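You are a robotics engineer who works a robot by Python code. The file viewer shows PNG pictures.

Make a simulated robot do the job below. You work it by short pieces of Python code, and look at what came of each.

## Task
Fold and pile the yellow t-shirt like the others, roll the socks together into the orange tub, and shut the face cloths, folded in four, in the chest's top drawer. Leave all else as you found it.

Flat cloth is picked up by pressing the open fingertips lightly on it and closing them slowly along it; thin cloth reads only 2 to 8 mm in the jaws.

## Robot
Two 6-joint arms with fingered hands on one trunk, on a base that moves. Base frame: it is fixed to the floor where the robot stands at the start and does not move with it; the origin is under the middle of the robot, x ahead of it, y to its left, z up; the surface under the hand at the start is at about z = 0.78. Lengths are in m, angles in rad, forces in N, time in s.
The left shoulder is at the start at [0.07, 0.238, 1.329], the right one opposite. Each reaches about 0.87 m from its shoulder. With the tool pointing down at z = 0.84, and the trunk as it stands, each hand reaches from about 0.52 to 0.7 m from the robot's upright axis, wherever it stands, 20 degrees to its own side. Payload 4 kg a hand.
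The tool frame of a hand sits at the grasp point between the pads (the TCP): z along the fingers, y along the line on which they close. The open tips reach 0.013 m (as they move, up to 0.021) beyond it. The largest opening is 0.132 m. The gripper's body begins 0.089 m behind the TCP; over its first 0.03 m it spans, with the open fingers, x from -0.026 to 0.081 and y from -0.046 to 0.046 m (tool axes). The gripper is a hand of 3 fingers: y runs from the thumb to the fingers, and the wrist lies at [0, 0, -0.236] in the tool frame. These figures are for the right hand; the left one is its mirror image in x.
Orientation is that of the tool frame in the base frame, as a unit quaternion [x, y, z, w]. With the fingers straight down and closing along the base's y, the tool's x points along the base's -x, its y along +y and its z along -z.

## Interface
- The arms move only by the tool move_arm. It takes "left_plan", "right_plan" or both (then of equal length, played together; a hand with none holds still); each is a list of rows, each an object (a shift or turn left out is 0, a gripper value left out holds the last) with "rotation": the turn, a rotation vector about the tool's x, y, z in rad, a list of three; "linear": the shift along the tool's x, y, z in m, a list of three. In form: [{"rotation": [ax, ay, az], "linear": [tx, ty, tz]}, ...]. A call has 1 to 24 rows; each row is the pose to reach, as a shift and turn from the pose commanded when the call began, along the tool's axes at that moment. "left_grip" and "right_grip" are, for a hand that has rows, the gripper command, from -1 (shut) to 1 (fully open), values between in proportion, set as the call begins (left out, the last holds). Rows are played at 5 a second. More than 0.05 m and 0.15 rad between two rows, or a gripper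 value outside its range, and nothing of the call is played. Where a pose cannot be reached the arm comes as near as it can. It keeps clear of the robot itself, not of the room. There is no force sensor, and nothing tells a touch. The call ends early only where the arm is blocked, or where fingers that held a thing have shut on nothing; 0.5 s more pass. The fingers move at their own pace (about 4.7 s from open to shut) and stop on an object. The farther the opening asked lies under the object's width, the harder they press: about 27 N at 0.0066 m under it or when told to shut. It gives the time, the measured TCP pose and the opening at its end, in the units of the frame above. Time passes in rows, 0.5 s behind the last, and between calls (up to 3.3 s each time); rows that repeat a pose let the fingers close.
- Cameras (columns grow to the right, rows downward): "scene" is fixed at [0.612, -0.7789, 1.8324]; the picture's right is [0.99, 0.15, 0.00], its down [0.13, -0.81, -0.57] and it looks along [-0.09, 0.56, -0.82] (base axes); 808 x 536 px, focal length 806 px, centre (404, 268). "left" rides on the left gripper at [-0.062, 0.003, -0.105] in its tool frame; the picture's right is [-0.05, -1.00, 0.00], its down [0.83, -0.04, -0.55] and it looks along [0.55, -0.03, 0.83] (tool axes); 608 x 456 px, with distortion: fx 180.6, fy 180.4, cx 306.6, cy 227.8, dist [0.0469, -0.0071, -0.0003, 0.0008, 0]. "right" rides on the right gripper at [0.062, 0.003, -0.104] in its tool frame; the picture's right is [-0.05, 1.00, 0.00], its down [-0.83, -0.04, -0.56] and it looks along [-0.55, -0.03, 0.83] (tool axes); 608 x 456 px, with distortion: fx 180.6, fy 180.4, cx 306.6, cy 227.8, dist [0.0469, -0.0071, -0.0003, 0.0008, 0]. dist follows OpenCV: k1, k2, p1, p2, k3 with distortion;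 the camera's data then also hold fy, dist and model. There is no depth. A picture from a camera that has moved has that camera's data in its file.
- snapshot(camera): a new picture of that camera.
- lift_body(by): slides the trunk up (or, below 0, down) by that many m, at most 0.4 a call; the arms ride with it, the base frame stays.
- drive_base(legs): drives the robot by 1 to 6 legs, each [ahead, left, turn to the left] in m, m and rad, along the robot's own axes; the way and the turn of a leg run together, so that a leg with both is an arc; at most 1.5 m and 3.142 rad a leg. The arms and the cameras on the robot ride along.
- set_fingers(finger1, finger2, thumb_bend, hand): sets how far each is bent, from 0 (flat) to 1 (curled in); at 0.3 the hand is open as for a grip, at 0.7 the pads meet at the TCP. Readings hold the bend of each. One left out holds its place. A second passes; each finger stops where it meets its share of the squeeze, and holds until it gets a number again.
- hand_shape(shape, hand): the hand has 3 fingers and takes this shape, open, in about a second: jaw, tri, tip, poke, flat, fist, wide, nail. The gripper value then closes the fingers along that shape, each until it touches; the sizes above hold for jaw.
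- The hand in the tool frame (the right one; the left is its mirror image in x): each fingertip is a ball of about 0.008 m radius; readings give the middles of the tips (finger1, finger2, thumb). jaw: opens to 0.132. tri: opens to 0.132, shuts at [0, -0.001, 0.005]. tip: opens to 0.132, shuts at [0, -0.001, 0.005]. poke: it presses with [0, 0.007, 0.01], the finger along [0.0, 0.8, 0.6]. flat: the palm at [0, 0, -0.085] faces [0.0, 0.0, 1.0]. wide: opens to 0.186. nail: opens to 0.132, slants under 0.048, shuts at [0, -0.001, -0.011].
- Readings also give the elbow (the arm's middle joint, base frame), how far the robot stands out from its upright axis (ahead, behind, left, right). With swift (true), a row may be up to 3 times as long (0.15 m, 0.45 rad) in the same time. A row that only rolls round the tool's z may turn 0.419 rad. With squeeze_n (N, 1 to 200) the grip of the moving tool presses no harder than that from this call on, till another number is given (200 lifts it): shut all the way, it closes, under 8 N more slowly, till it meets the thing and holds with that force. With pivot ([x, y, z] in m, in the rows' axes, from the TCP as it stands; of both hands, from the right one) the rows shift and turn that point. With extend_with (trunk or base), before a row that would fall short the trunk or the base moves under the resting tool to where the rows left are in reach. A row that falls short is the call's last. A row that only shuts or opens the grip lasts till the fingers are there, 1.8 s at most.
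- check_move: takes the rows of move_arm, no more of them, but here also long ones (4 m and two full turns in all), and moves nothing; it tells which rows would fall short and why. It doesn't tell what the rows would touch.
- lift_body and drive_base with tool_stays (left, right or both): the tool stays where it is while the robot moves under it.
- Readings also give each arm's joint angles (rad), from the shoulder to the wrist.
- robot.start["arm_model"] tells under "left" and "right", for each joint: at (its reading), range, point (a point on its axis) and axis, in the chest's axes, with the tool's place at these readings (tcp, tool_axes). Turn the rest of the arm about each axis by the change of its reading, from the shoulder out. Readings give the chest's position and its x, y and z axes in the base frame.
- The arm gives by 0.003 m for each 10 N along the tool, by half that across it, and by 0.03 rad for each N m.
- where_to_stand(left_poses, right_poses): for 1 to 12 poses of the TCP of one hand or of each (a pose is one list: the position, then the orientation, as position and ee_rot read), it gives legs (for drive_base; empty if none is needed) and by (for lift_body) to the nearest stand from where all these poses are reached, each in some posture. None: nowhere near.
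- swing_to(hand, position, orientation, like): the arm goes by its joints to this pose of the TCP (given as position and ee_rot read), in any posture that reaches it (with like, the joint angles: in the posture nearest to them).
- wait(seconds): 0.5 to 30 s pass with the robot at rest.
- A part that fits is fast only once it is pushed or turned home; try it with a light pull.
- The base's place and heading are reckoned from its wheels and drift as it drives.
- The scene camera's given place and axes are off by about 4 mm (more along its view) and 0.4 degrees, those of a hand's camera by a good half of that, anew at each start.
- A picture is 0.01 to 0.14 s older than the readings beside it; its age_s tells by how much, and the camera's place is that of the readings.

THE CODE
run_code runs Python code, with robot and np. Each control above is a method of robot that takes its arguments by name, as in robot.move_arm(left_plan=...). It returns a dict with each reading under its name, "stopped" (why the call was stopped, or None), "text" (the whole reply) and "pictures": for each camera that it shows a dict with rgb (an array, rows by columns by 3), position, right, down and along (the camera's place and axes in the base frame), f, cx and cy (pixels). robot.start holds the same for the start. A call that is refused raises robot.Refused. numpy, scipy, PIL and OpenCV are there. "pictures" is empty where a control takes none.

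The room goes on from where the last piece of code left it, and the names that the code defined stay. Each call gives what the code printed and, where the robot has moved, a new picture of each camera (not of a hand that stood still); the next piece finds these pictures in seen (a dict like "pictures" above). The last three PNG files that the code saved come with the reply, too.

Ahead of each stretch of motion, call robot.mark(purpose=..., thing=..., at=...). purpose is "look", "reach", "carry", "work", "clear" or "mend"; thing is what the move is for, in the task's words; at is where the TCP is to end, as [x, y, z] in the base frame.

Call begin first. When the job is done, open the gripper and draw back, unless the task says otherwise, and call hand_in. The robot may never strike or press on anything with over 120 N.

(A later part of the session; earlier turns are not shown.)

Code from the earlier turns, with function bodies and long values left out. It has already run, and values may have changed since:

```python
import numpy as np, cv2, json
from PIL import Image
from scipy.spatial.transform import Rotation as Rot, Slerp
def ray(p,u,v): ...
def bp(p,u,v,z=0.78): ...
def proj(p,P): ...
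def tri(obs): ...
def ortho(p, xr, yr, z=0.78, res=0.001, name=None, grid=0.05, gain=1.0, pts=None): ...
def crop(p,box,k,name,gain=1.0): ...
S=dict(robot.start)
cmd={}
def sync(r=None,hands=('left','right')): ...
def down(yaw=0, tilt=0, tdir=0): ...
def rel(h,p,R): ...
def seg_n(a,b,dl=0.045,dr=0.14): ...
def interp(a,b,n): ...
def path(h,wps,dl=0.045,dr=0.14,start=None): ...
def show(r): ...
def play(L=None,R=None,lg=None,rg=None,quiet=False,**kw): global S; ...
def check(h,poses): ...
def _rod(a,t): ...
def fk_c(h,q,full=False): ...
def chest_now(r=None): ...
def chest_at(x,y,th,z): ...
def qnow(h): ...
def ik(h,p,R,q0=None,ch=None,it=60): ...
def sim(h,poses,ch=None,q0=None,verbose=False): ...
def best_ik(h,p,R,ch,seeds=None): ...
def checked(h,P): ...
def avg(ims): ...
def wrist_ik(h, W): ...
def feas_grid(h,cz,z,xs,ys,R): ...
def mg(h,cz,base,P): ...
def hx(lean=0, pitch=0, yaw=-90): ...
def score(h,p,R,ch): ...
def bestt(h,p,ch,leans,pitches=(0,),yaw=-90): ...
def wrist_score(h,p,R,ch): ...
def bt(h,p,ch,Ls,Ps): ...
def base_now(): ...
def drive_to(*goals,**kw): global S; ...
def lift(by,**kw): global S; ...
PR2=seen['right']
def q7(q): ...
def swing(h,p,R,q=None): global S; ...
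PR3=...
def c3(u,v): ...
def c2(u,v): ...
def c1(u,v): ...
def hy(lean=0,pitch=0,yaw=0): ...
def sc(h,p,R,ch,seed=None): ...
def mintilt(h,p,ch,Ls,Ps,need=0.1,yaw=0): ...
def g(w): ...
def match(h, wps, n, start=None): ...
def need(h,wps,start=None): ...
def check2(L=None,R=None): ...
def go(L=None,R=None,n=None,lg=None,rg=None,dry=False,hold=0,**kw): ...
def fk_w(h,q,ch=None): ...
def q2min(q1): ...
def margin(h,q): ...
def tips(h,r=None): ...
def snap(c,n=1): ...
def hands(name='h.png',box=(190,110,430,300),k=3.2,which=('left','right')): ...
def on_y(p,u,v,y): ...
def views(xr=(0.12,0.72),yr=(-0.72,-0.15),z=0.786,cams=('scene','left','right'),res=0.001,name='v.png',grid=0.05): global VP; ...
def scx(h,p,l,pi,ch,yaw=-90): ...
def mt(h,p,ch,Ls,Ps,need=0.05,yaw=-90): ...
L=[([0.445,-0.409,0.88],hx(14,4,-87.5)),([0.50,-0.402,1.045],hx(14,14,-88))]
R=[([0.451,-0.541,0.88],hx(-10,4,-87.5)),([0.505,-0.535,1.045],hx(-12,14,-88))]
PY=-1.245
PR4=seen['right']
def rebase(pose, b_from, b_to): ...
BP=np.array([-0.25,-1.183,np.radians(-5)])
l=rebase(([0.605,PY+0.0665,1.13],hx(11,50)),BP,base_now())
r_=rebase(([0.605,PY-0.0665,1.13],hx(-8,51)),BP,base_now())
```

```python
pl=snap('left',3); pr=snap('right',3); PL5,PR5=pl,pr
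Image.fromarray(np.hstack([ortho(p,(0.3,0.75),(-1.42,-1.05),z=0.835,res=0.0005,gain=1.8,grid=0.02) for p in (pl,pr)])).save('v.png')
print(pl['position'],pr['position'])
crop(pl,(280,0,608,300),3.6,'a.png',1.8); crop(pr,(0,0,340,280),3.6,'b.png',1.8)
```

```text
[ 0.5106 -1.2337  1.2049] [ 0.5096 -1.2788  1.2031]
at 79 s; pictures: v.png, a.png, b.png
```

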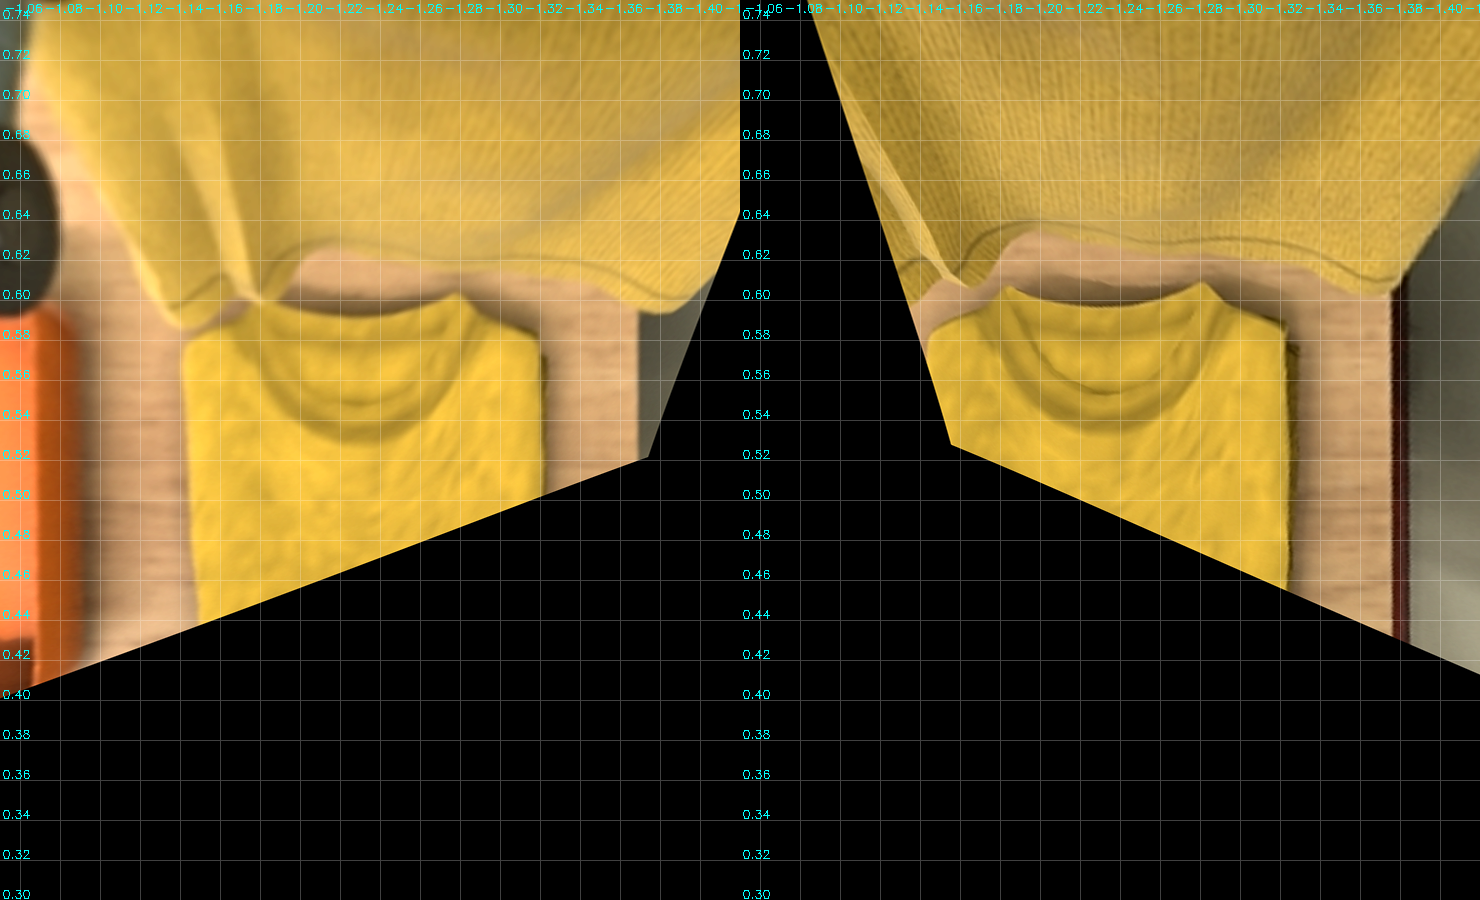

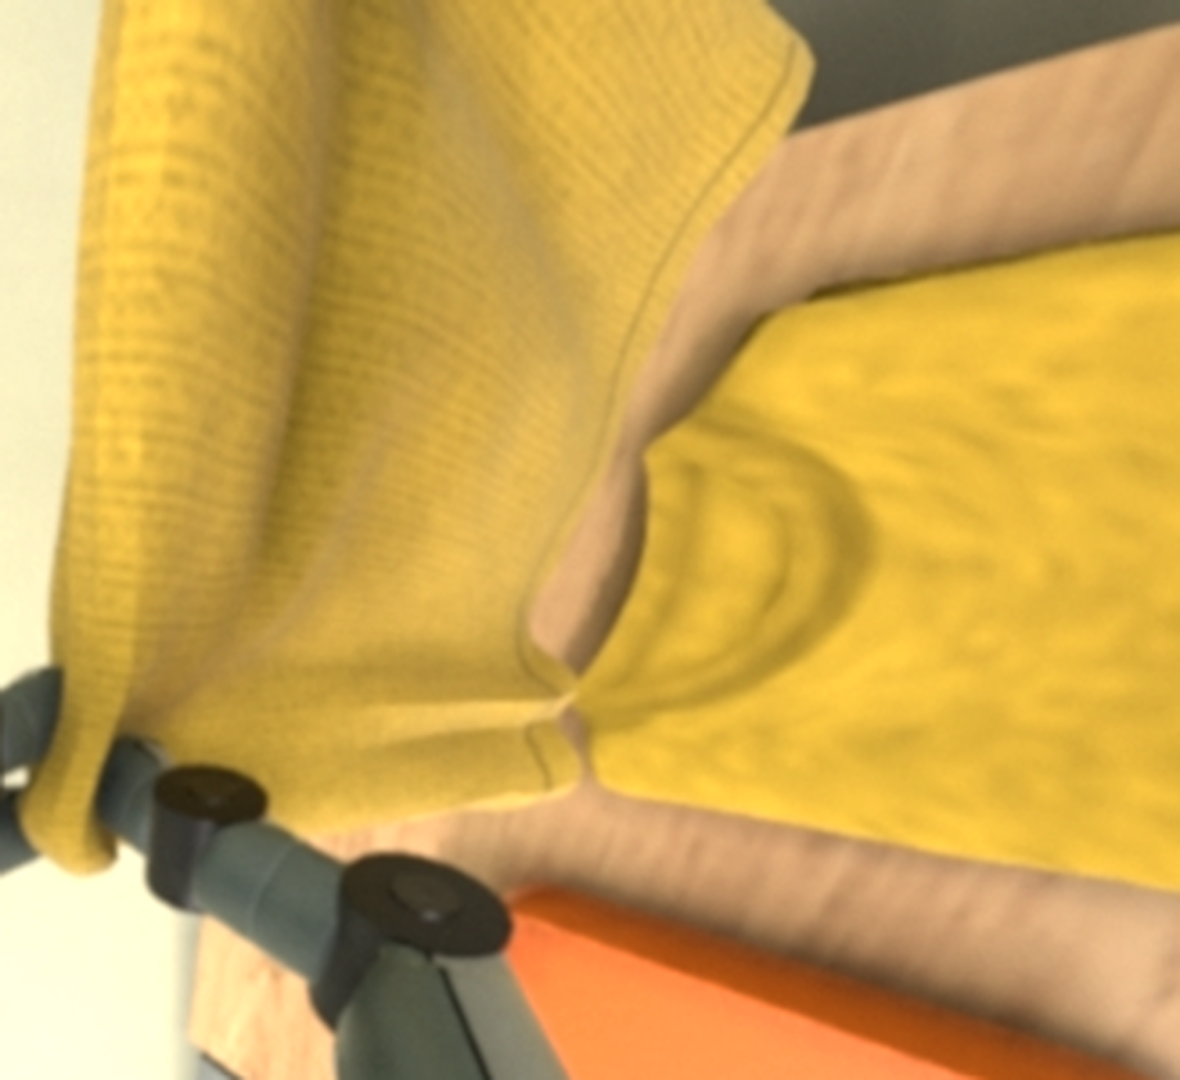

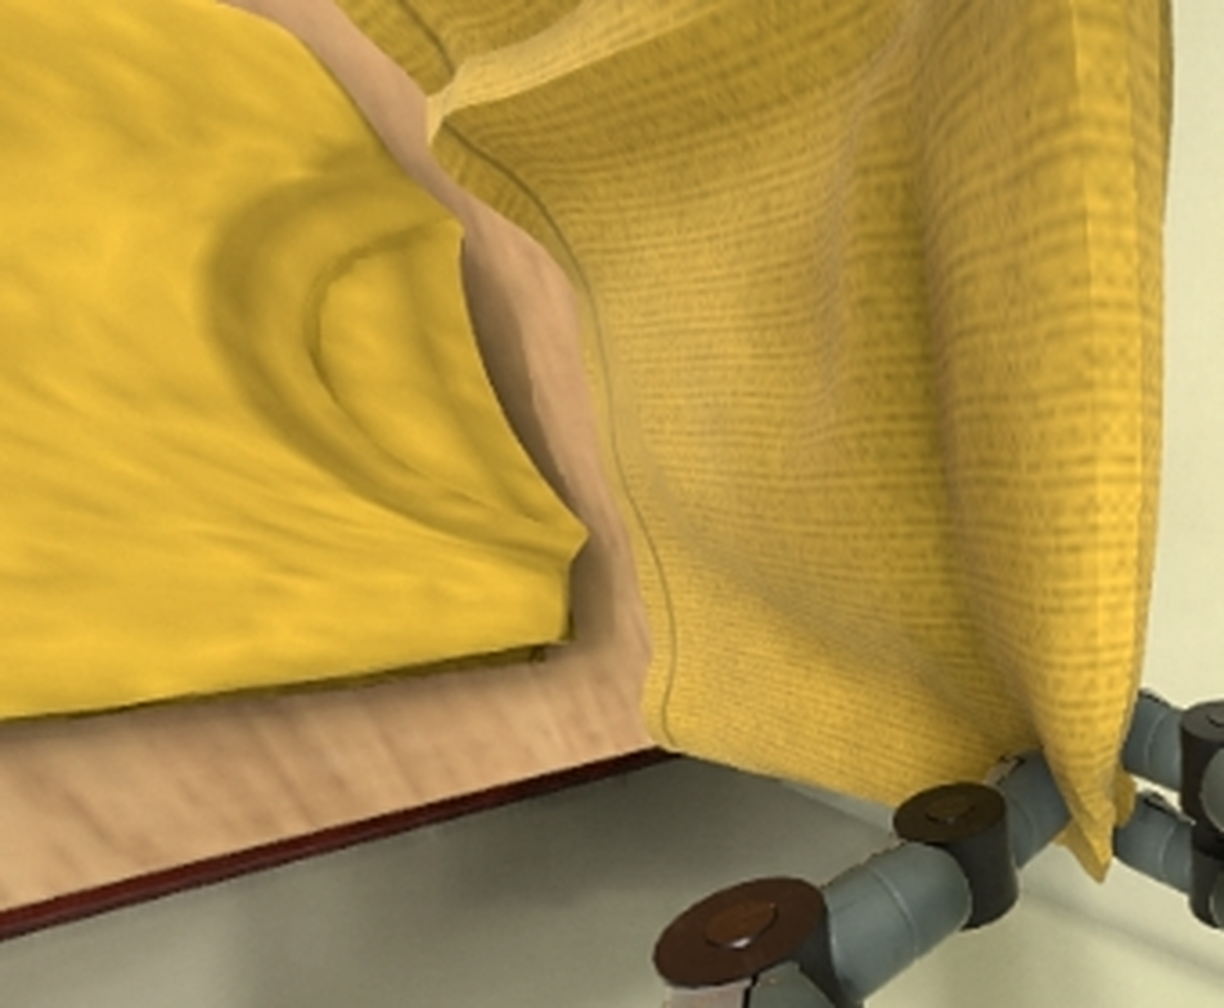

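```python
ch=chest_now(); yl,yr=-1.166,-1.298
for x,z,Ps in ((0.612,1.045,range(40,81,5)),(0.585,1.005,range(40,81,5)),(0.50,0.925,(35,40)),(0.435,0.872,(35,)),(0.408,0.865,(30,35))):
    print(x,z,mt('left',[x,yl,z],ch,range(10,51,5),Ps,0.04),mt('right',[x,yr,z],ch,range(-50,-4,5),Ps,0.04))
```

```text
0.612 1.045 (0.04, 10, 50) (-0.05, -5, 70)
0.585 1.005 (0.13, 10, 45) (0.07, -5, 60)
0.5 0.925 (0.06, 10, 35) (0.04, -5, 35)
0.435 0.872 (0.07, 25, 35) (0.05, -20, 35)
0.408 0.865 (0.05, 25, 30) (0.08, -25, 30)
at 79 s; pictures: none, as the robot has not moved
```

```python
b=base_now()
for cz in (1.29,1.26):
  ch=chest_at(*b,cz); print(cz)
  for x,z,Ps in ((0.608,1.04,range(40,81,5)),(0.585,1.005,range(40,81,5)),(0.50,0.925,(35,40)),(0.435,0.872,(35,)),(0.408,0.865,(30,35))):
    print(x,z,mt('left',[x,yl,z],ch,range(10,51,5),Ps,0.04),mt('right',[x,yr,z],ch,range(-50,-4,5),Ps,0.04))
```

```text
1.29
0.608 1.04 (0.14, 10, 50) (0.04, -5, 65)
0.585 1.005 (0.06, 10, 40) (0.08, -5, 55)
0.5 0.925 (0.06, 10, 35) (0.06, -10, 35)
0.435 0.872 (0.07, 25, 35) (0.04, -20, 35)
0.408 0.865 (0.05, 25, 30) (0.07, -25, 30)
1.26
0.608 1.04 (0.06, 15, 45) (0.05, -5, 60)
0.585 1.005 (0.11, 10, 40) (0.05, -10, 50)
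0.5 0.925 (0.06, 10, 35) (0.06, -10, 35)
0.435 0.872 (0.07, 25, 35) (0.08, -25, 35)
0.408 0.865 (0.05, 25, 30) (0.06, -25, 30)
at 79 s; pictures: none, as the robot has not moved
```

```python
lift(-0.06)
L=[([0.603,yl,1.038],hx(11,50)),([0.58,yl,1.0],hx(12,46)),([0.50,yl,0.925],hx(14,38))]
R=[([0.603,yr,1.038],hx(-6,58)),([0.58,yr,1.0],hx(-9,52)),([0.50,yr,0.925],hx(-12,38))]
go(L=L,R=R,n=11)
```

```text
t 80.0 stopped None base [-0.2625, -1.1886, -0.095] chest z 1.2729
  left [0.5963, -1.1933, 1.0704] err [0. 0. 0.] ang 0.000 w 0.0026 q [1.105, -0.239, 0.0, 0.749, -0.129, -0.97, 0.178]
  right [0.5941, -1.3257, 1.071] err [0. 0. 0.] ang 0.000 w 0.0056 q [1.178, -0.22, 0.0, 0.606, -0.007, -0.895, 0.01]
t 83.4 stopped None base [-0.2625, -1.1886, -0.095] chest z 1.2729
  left [0.4989, -1.1662, 0.9249] err [-0.0011 -0.0002 -0.0001] ang 0.006 w 0.0026 q [0.691, -0.216, 0.0, 1.143, -0.033, -1.147, 0.091]
  right [0.5001, -1.298, 0.9248] err [ 0.0001  0.     -0.0002] ang 0.006 w 0.0056 q [0.801, -0.257, 0.0, 0.942, 0.016, -1.087, -0.044]
  wall 98.2
at 83 s; pictures: scene, right, left
```

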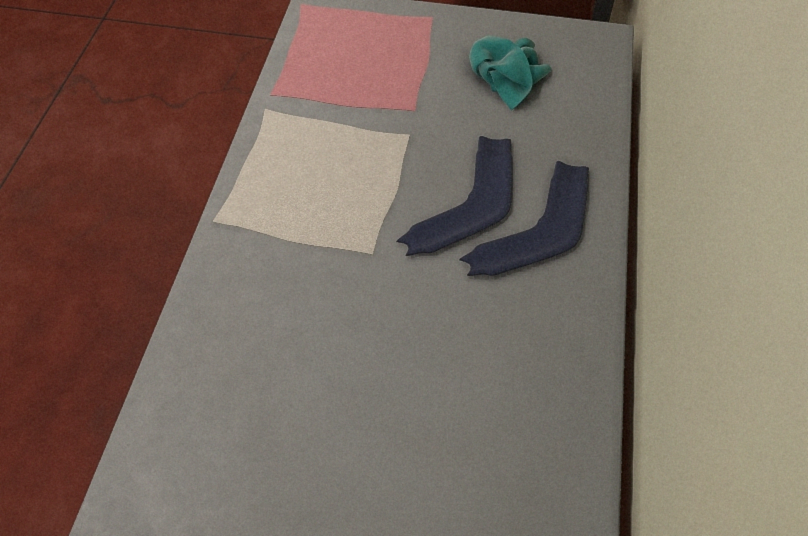

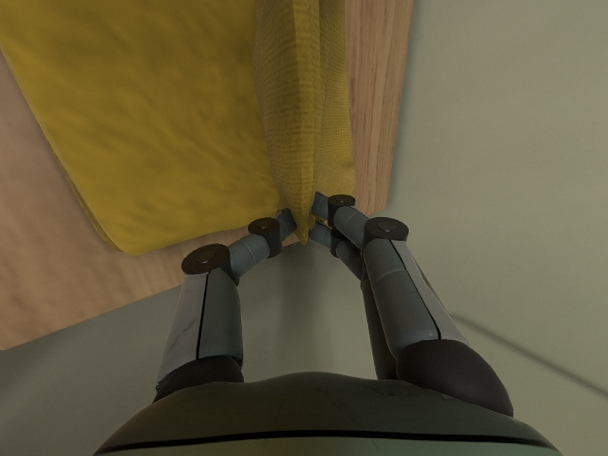

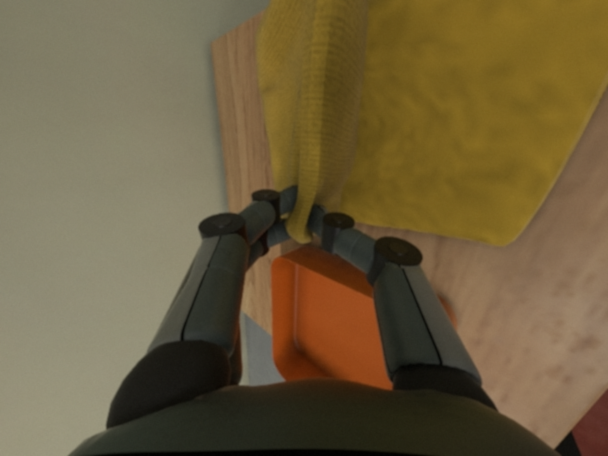

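```python
pl=seen['left']; pr=seen['right']
Image.fromarray(np.hstack([ortho(p,(0.3,0.72),(-1.40,-1.06),z=0.835,res=0.0005,gain=1.8,grid=0.02) for p in (pl,pr)])).save('v.png')
for z in (0.82,0.83,0.84): print(z,bp(pl,506,245,z),bp(pr,128,254,z),bp(pr,345,208,z))
print(tri([(pl,506,245),(PR3,*c3(508,225))]),tri([(pr,128,254),(PR3,*c3(508,565))]))
```

```text
0.82 [ 0.3866 -1.1483  0.82  ] [ 0.3945 -1.3283  0.82  ] [ 0.6589 -1.3432  0.82  ]
0.83 [ 0.3888 -1.151   0.83  ] [ 0.3963 -1.3248  0.83  ] [ 0.6473 -1.339   0.83  ]
0.84 [ 0.3909 -1.1536  0.84  ] [ 0.3982 -1.3213  0.84  ] [ 0.6358 -1.3347  0.84  ]
(array([ 0.3972, -1.1547,  0.8476]), [0.004599162406516583, 0.004599162406516709]) (array([ 0.4005, -1.3193,  0.8444]), [0.001531753871763874, 0.0015317538717638038])
at 83 s; pictures: v.png
```

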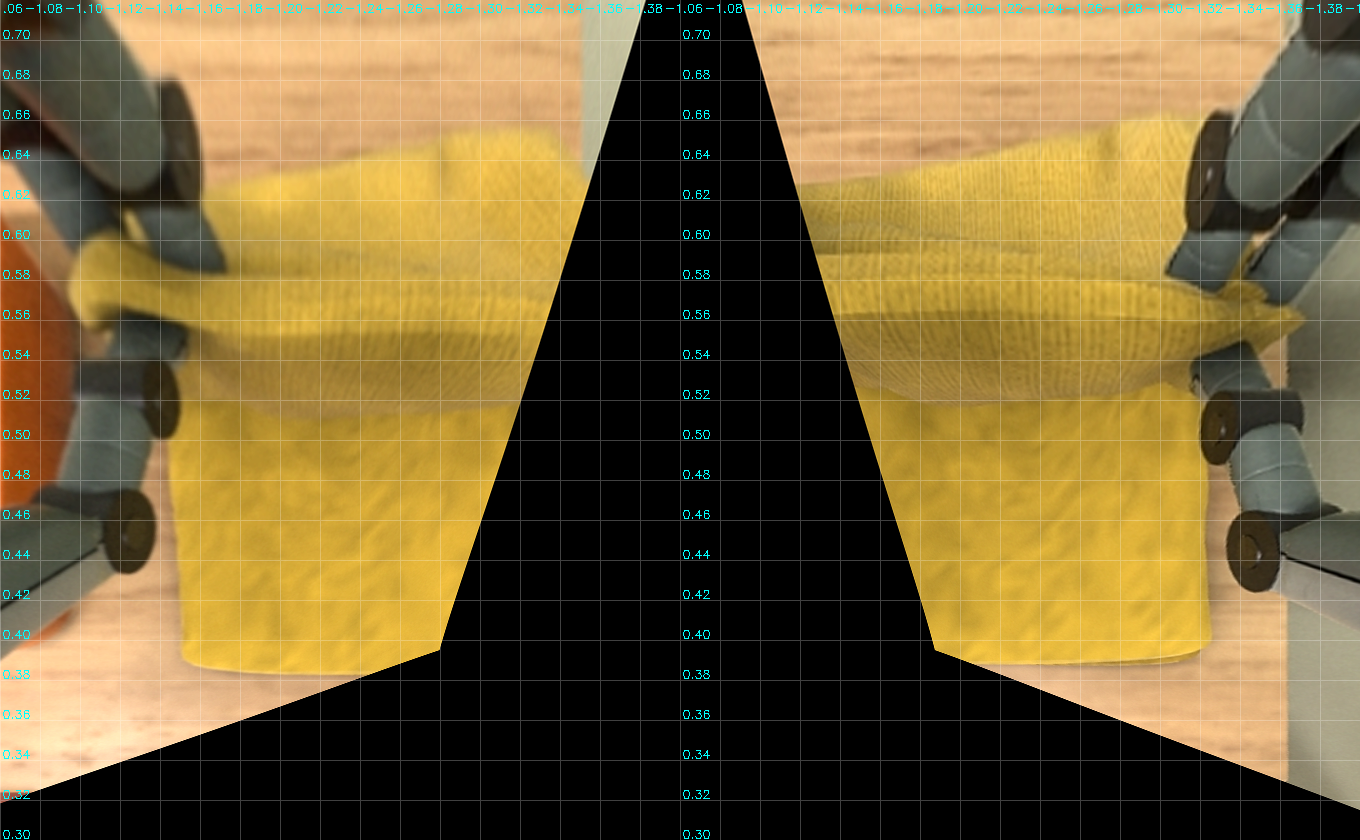

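```python
yl,yr=-1.170,-1.303
L=[([0.44,yl,0.88],hx(24,35)),([0.408,yl,0.872],hx(27,32))]
R=[([0.44,yr,0.88],hx(-22,35)),([0.410,yr,0.872],hx(-25,32))]
go(L=L,R=R,n=7)
pl=snap('left'); pr=snap('right')
Image.fromarray(np.hstack([ortho(p,(0.3,0.72),(-1.40,-1.06),z=0.855,res=0.0005,gain=1.8,grid=0.02) for p in (pl,pr)])).save('v.png')
```

```text
t 85.4 stopped None base [-0.2625, -1.1886, -0.095] chest z 1.273
  left [0.4073, -1.171, 0.872] err [-0.0007 -0.001   0.    ] ang 0.003 w 0.0026 q [0.419, -0.161, 0.0, 1.421, 0.276, -1.26, -0.031]
  right [0.4106, -1.3034, 0.8722] err [ 0.0006 -0.0004  0.0002] ang 0.002 w 0.0056 q [0.532, -0.166, 0.0, 1.253, 0.332, -1.276, -0.183]
  wall 55.7
at 86 s; pictures: scene, right, left, v.png
```

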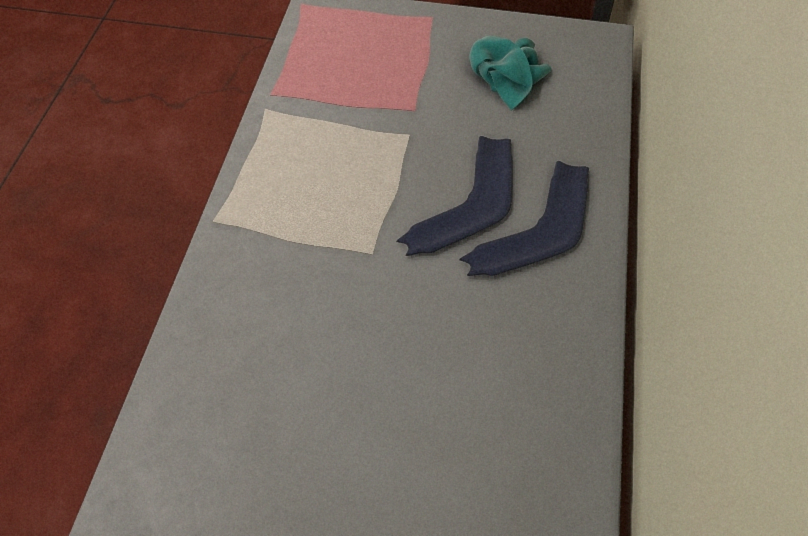

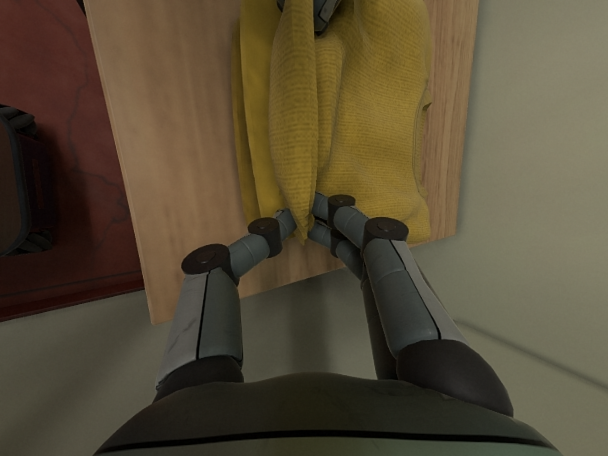

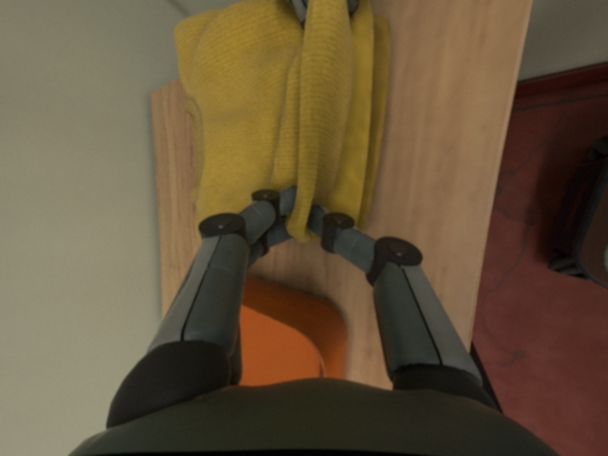

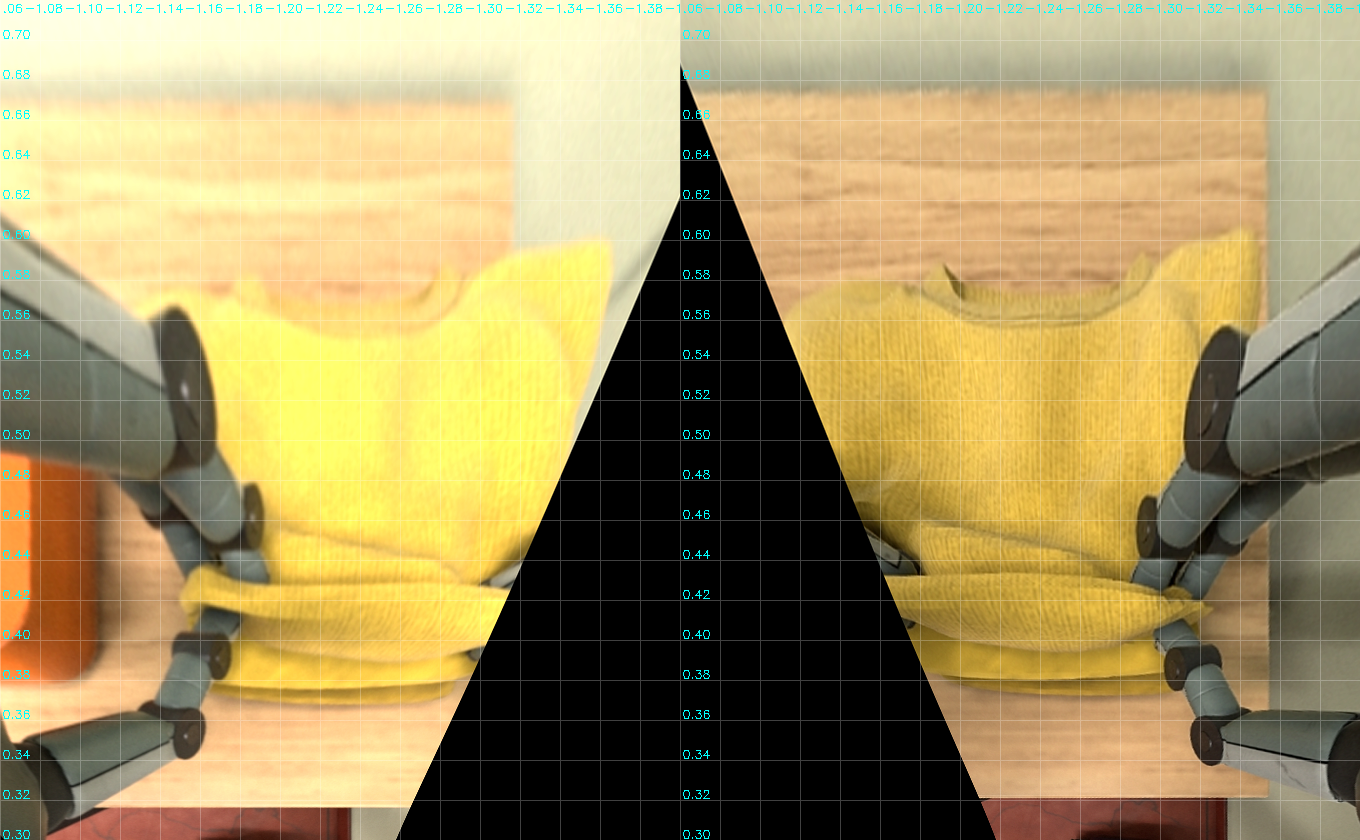

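```python
pl=snap('left',3); pr=snap('right',3)
crop(pl,(150,0,410,280),4.5,'a.png',1.4); crop(pr,(210,0,470,280),4.5,'b.png',1.6)
print(tri([(pl,176,26),(pr,430,238)]),tri([(pl,187,100),(pr,432,194)]))
```

```text
(array([ 0.5613, -1.3392,  0.8733]), [0.0022232727629133875, 0.0022232727629130557]) (array([ 0.5877, -1.2918,  0.8569]), [0.005218846383097248, 0.00521884638309725])
at 89 s; pictures: a.png, b.png
```

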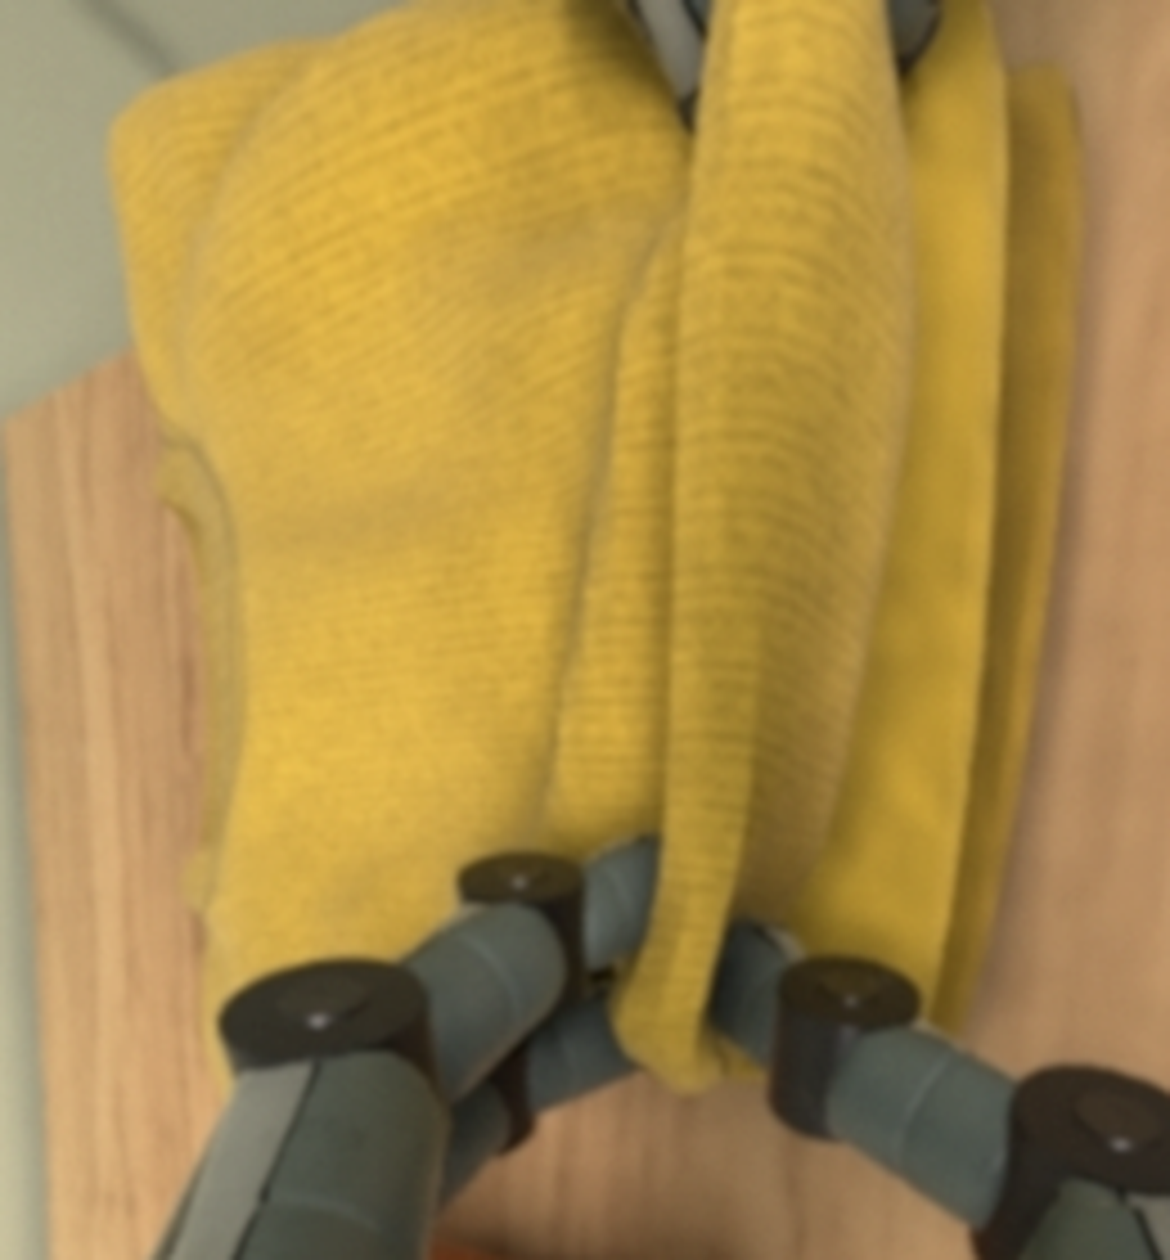

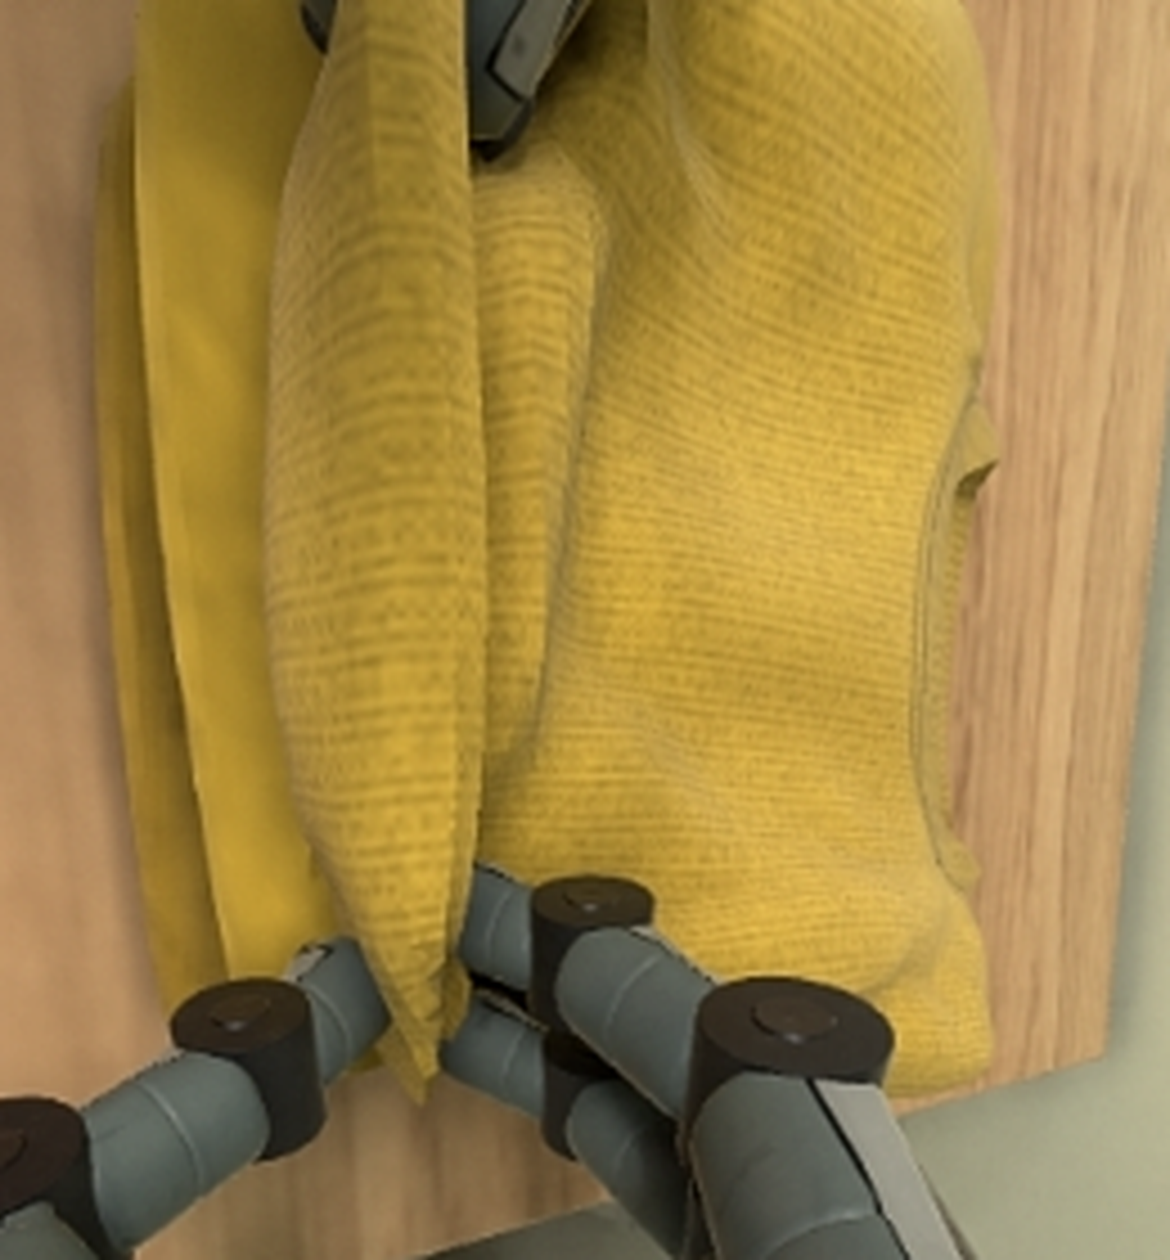

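```python
robot.mark(purpose='clear',thing='the yellow t-shirt',at=[0.40,-1.12,0.98])
PL=[cmd['left']]*4+match('left',[([0.392,-1.160,0.895],hx(28,30)),([0.385,-1.145,0.925],hx(26,27)),([0.41,-1.13,0.99],hx(20,25))],8)
PR=[cmd['right']]*4+match('right',[([0.394,-1.313,0.895],hx(-26,30)),([0.387,-1.328,0.925],hx(-24,27)),([0.41,-1.34,0.99],hx(-18,25))],8)
if check2(PL,PR): play(PL,PR,lg=g(0.06),rg=g(0.06))
pl=snap('left'); pr=snap('right')
Image.fromarray(np.hstack([ortho(p,(0.3,0.72),(-1.40,-1.06),z=0.862,res=0.0005,gain=1.6,grid=0.02) for p in (pl,pr)])).save('v.png')
```

```text
t 93.0 stopped None base [-0.2625, -1.1886, -0.095] chest z 1.2729
  left [0.4088, -1.1308, 0.9896] err [-0.0012 -0.0008 -0.0004] ang 0.004 w 0.0603 q [0.628, -0.134, 0.0, 1.56, 0.18, -1.712, 0.136]
  right [0.4106, -1.3408, 0.9892] err [ 0.0006 -0.0008 -0.0008] ang 0.004 w 0.0599 q [0.735, -0.159, 0.0, 1.374, 0.202, -1.686, -0.016]
  wall 51.6
at 93 s; pictures: scene, right, left, v.png
```

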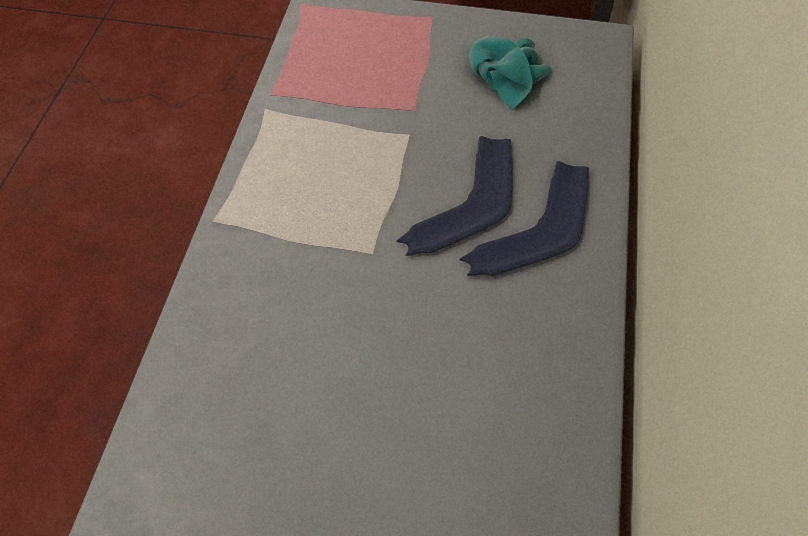

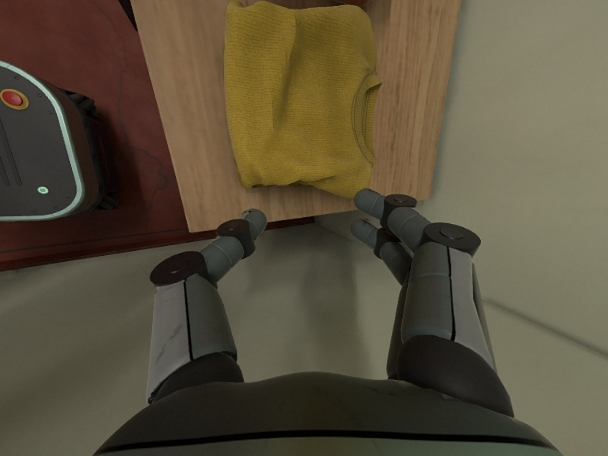

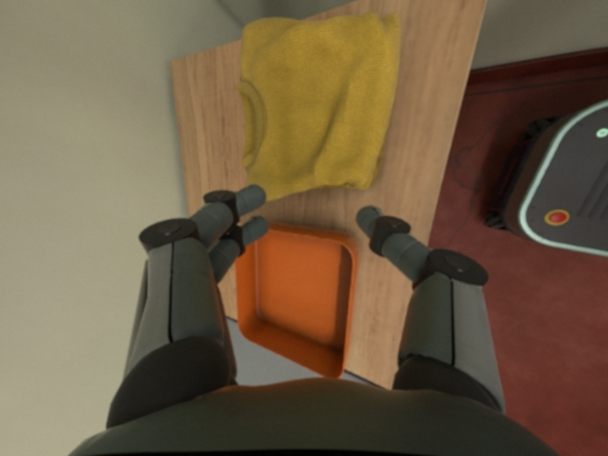

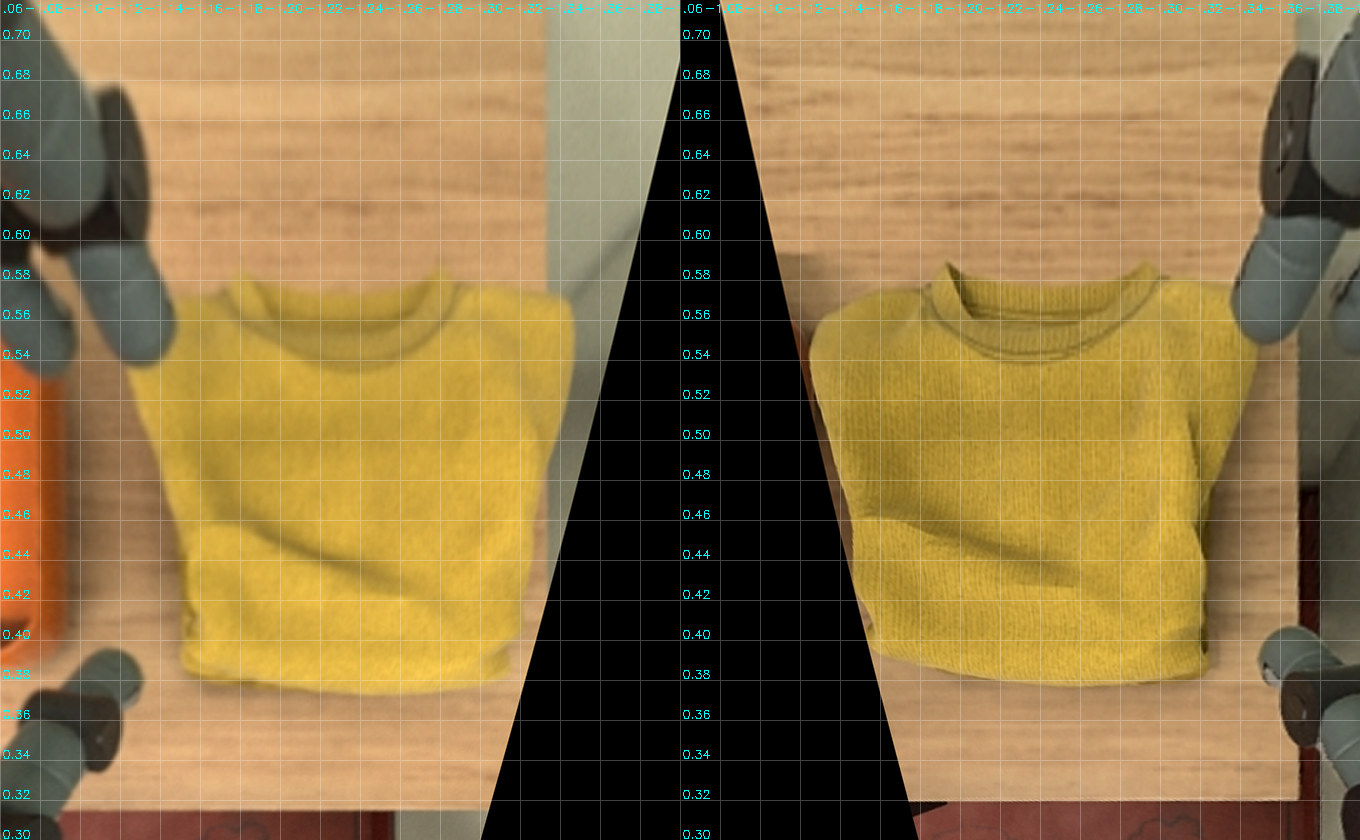

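```python
pl=snap('left',6); pr=snap('right',6); PL6,PR6=pl,pr
print(pl['position'],pr['position'])
crop(pl,(220,0,420,220),5.5,'a.png',1.4); crop(pr,(210,0,410,220),5.5,'b.png',1.7)
def sweep(ps,xr,yr,zs,res=0.001,win=15,blur=(1.2,6)):
    best=None
    costs=[]
    for z in zs:
        ims=[]
        for p in ps:
            a=ortho(p,xr,yr,z=z,res=res,grid=0).astype(np.float32); gry=np.log(a.mean(2)+5)
            f=cv2.GaussianBlur(gry,(0,0),blur[0])-cv2.GaussianBlur(gry,(0,0),blur[1]); ims.append(f)
        B=lambda x: cv2.GaussianBlur(x,(0,0),win/2.5)
        a,b=ims; costs.append(B(a*b)/np.sqrt(B(a*a)*B(b*b)+1e-12))
    C=np.array(costs); return np.array(zs)[C.argmax(0)],C.max(0)
Z,C=sweep([pl,pr],(0.34,0.64),(-1.38,-1.09),np.arange(0.79,0.91,0.003),win=20)
np.set_printoptions(linewidth=220)
print('   ',np.round(-1.09-np.arange(10,290,15)*0.001,3))
for i in range(20,290,15): print('%.3f'%(0.64-i*0.001),' '.join(('%3d'%round((Z[i,j]-0.8)*1000) if C[i,j]>0.55 else '  .') for j in range(10,290,15)))
```

```text
[ 0.3616 -1.1527  1.0987] [ 0.3632 -1.3143  1.0977]
    [-1.1   -1.115 -1.13  -1.145 -1.16  -1.175 -1.19  -1.205 -1.22  -1.235 -1.25  -1.265 -1.28  -1.295 -1.31  -1.325 -1.34  -1.355 -1.37 ]
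0.620   .   . 101 104   .   .   .   . 104 107 107   .   .   .   .   . 107 107   .
0.605   . 104 104 104   .   8   .   .   .   .   .   .   .   .   . 107 107 107   .
0.590   .   . 104 104 104   .  44  47   .   .   .  53  50   .   . 107 107   .   .
0.575  35   .   . 101   .  47  47  47   .   .  68  59   .   .   . 101 101   .   .
0.560   .   .   .  98  98   .  50   .   .   .  68  65  62  59  59 104   .   .  23
0.545  23   .   . 101 101   .  53  53  50   .  74  68  65  62   . 104 104   .  53
0.530  20   .   2 101 101   .   .  59   .   .  77  71  68   .   . 104 107   .  47
0.515  17  65  65  65   .   .   .   .   .   .  80   .  71  74   .   .  86   .  38
0.500  11   .  68  68   .  59   .   .   .   .   .   .  74   .   .   .  86  29  29
0.485 -10   .  71  71  71  62  53   .   .   .   .   .   .  80   .  20  89   .  26
0.470  -1   .  74  74  74  65  62  56  44  62   .   .   .  83   .   .  89   .   .
0.455  -7   .  74  74  74  62  62  53  47  47  50   .   .  77  95  92   .   .   .
0.440   .   .  74  74  74   .  62  56  50  50  56  62   .   .   .  92   .   .   .
0.425   .   .   .  74  74  71  68  59  56  56  53  56  65   .  80  83   .   .   .
0.410   .   .   .  74  74  74  65   .   .   .   .   .  65   .  77  77   .  20   .
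0.395   .   .  14  17 -10  -4   8   2  -7   .   .   .   .   .   .  74   .  20   .
0.380   .   .  14   . -10  -4   5   2 -10   .   .   .   .   .   .   .   .   .   .
0.365   .   .   .   .   .   .   .   .   .   .   .   .   .   .   .   .   .   .   .
at 93 s; pictures: a.png, b.png
```

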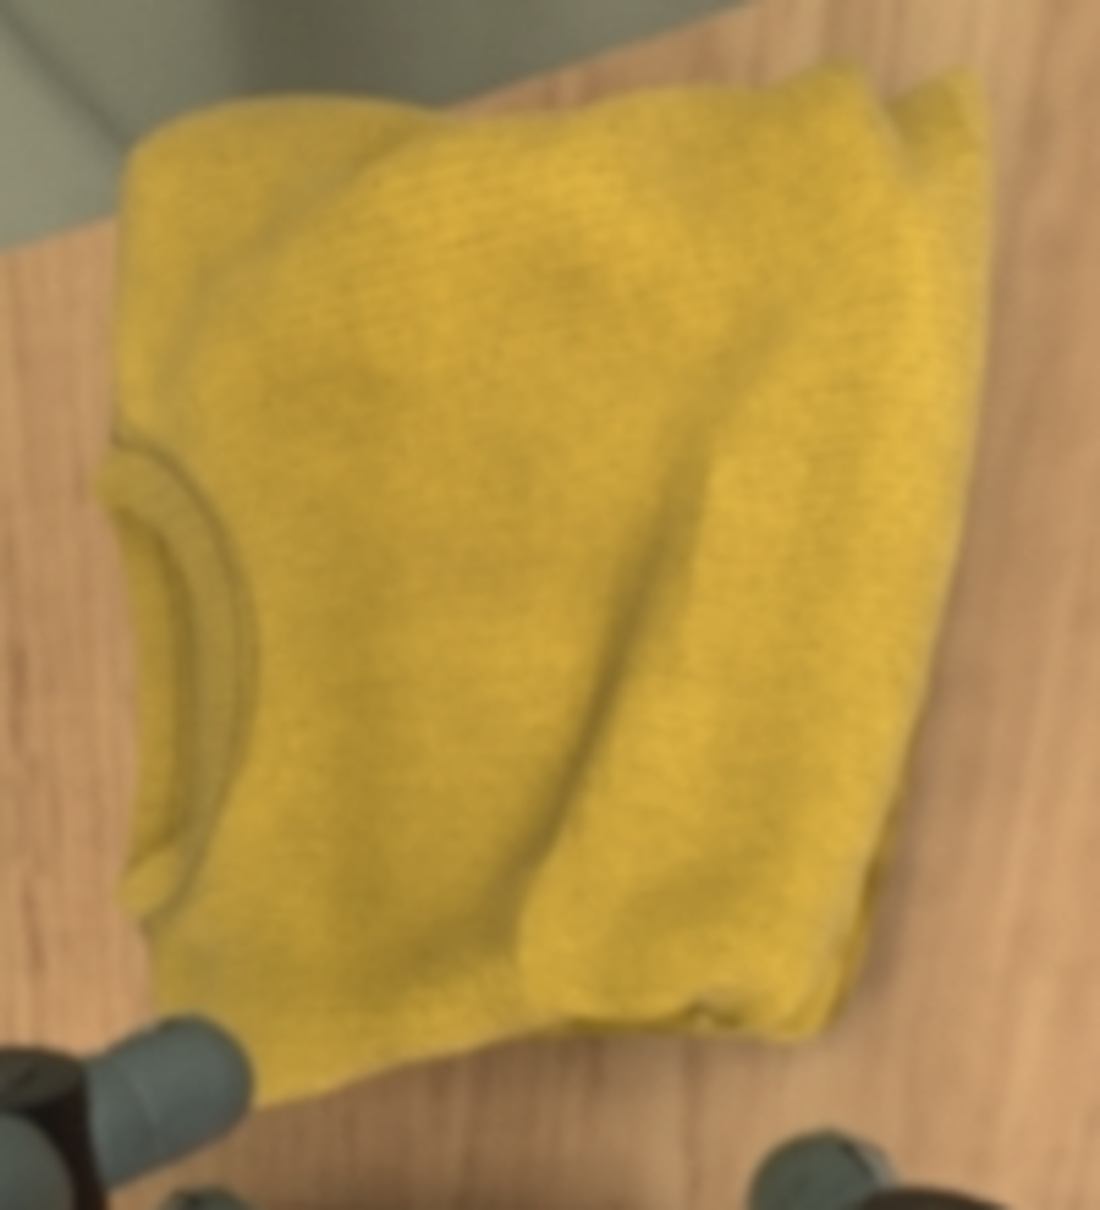

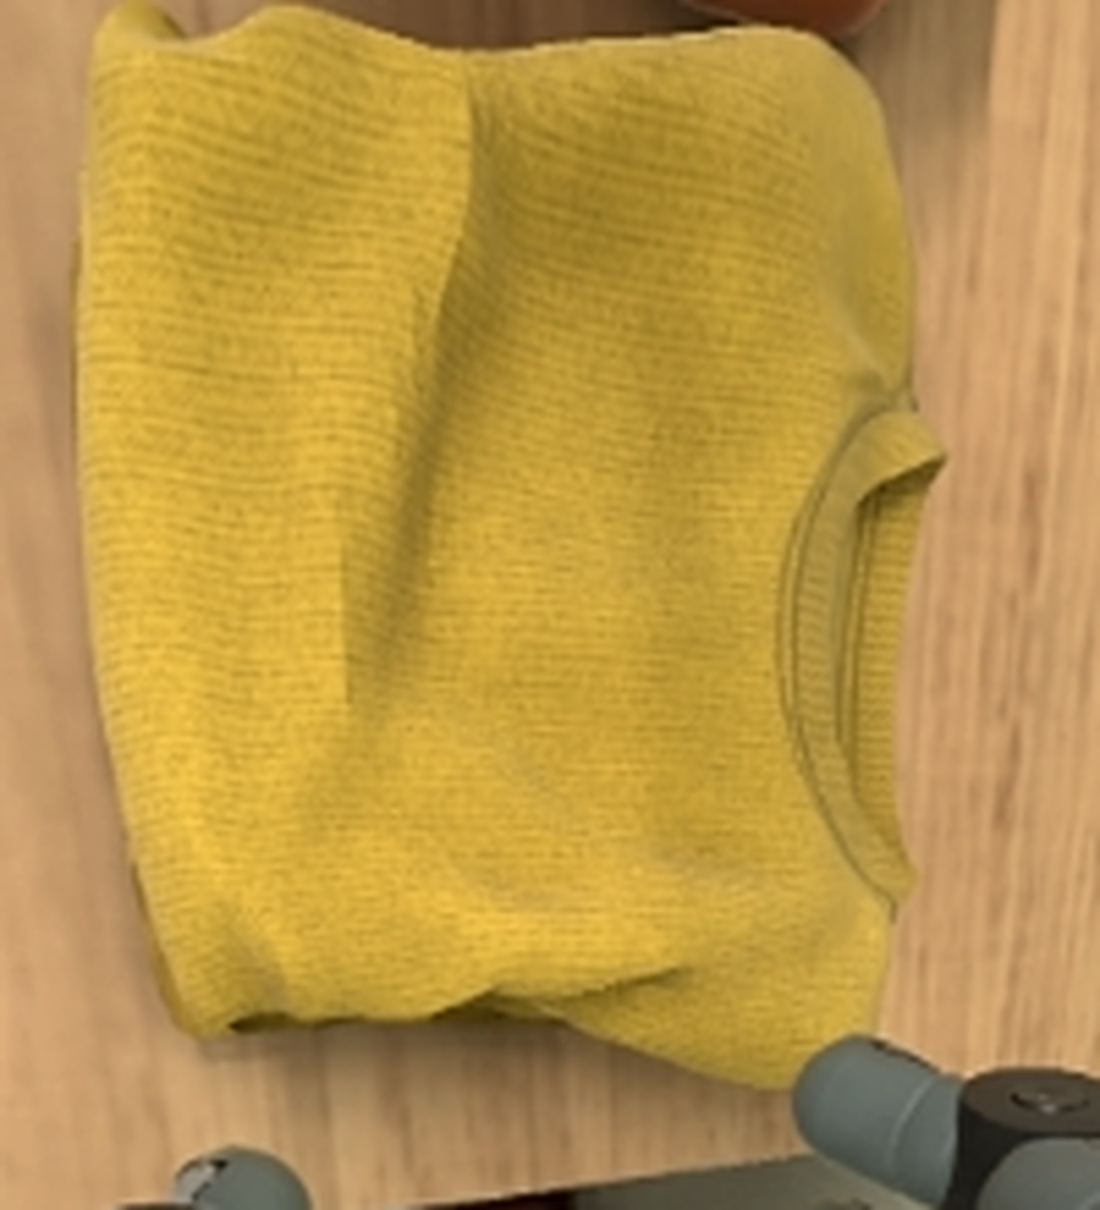

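```python
# tub rim from the two cameras
im=ortho(PL6,(0.35,0.68),(-1.2,-0.8),z=0.86,res=0.0005,gain=1.5,grid=0.02,name='a.png')
print(tri([(PL6,341,376),(PR4,246,322)]))
b=base_now(); ch=chest_at(b[0]+0.09,b[1]-0.008,b[2],S['chest position'][2])
for y in (-1.10,-1.135): print(mt('left',[0.555,y,0.858],ch,range(0,31,5),range(25,61,5)))
for y in (-1.372,-1.335): print(mt('right',[0.555,y,0.858],ch,range(-30,1,5),range(25,61,5)))
```

```text
(array([ 0.4042, -0.8333,  0.8375]), [0.010078901973224627, 0.010078901973224615])
(0.12, 0, 25)
(0.06, 0, 25)
(0.11, 0, 25)
(0.05, 0, 25)
at 93 s; pictures: a.png
```

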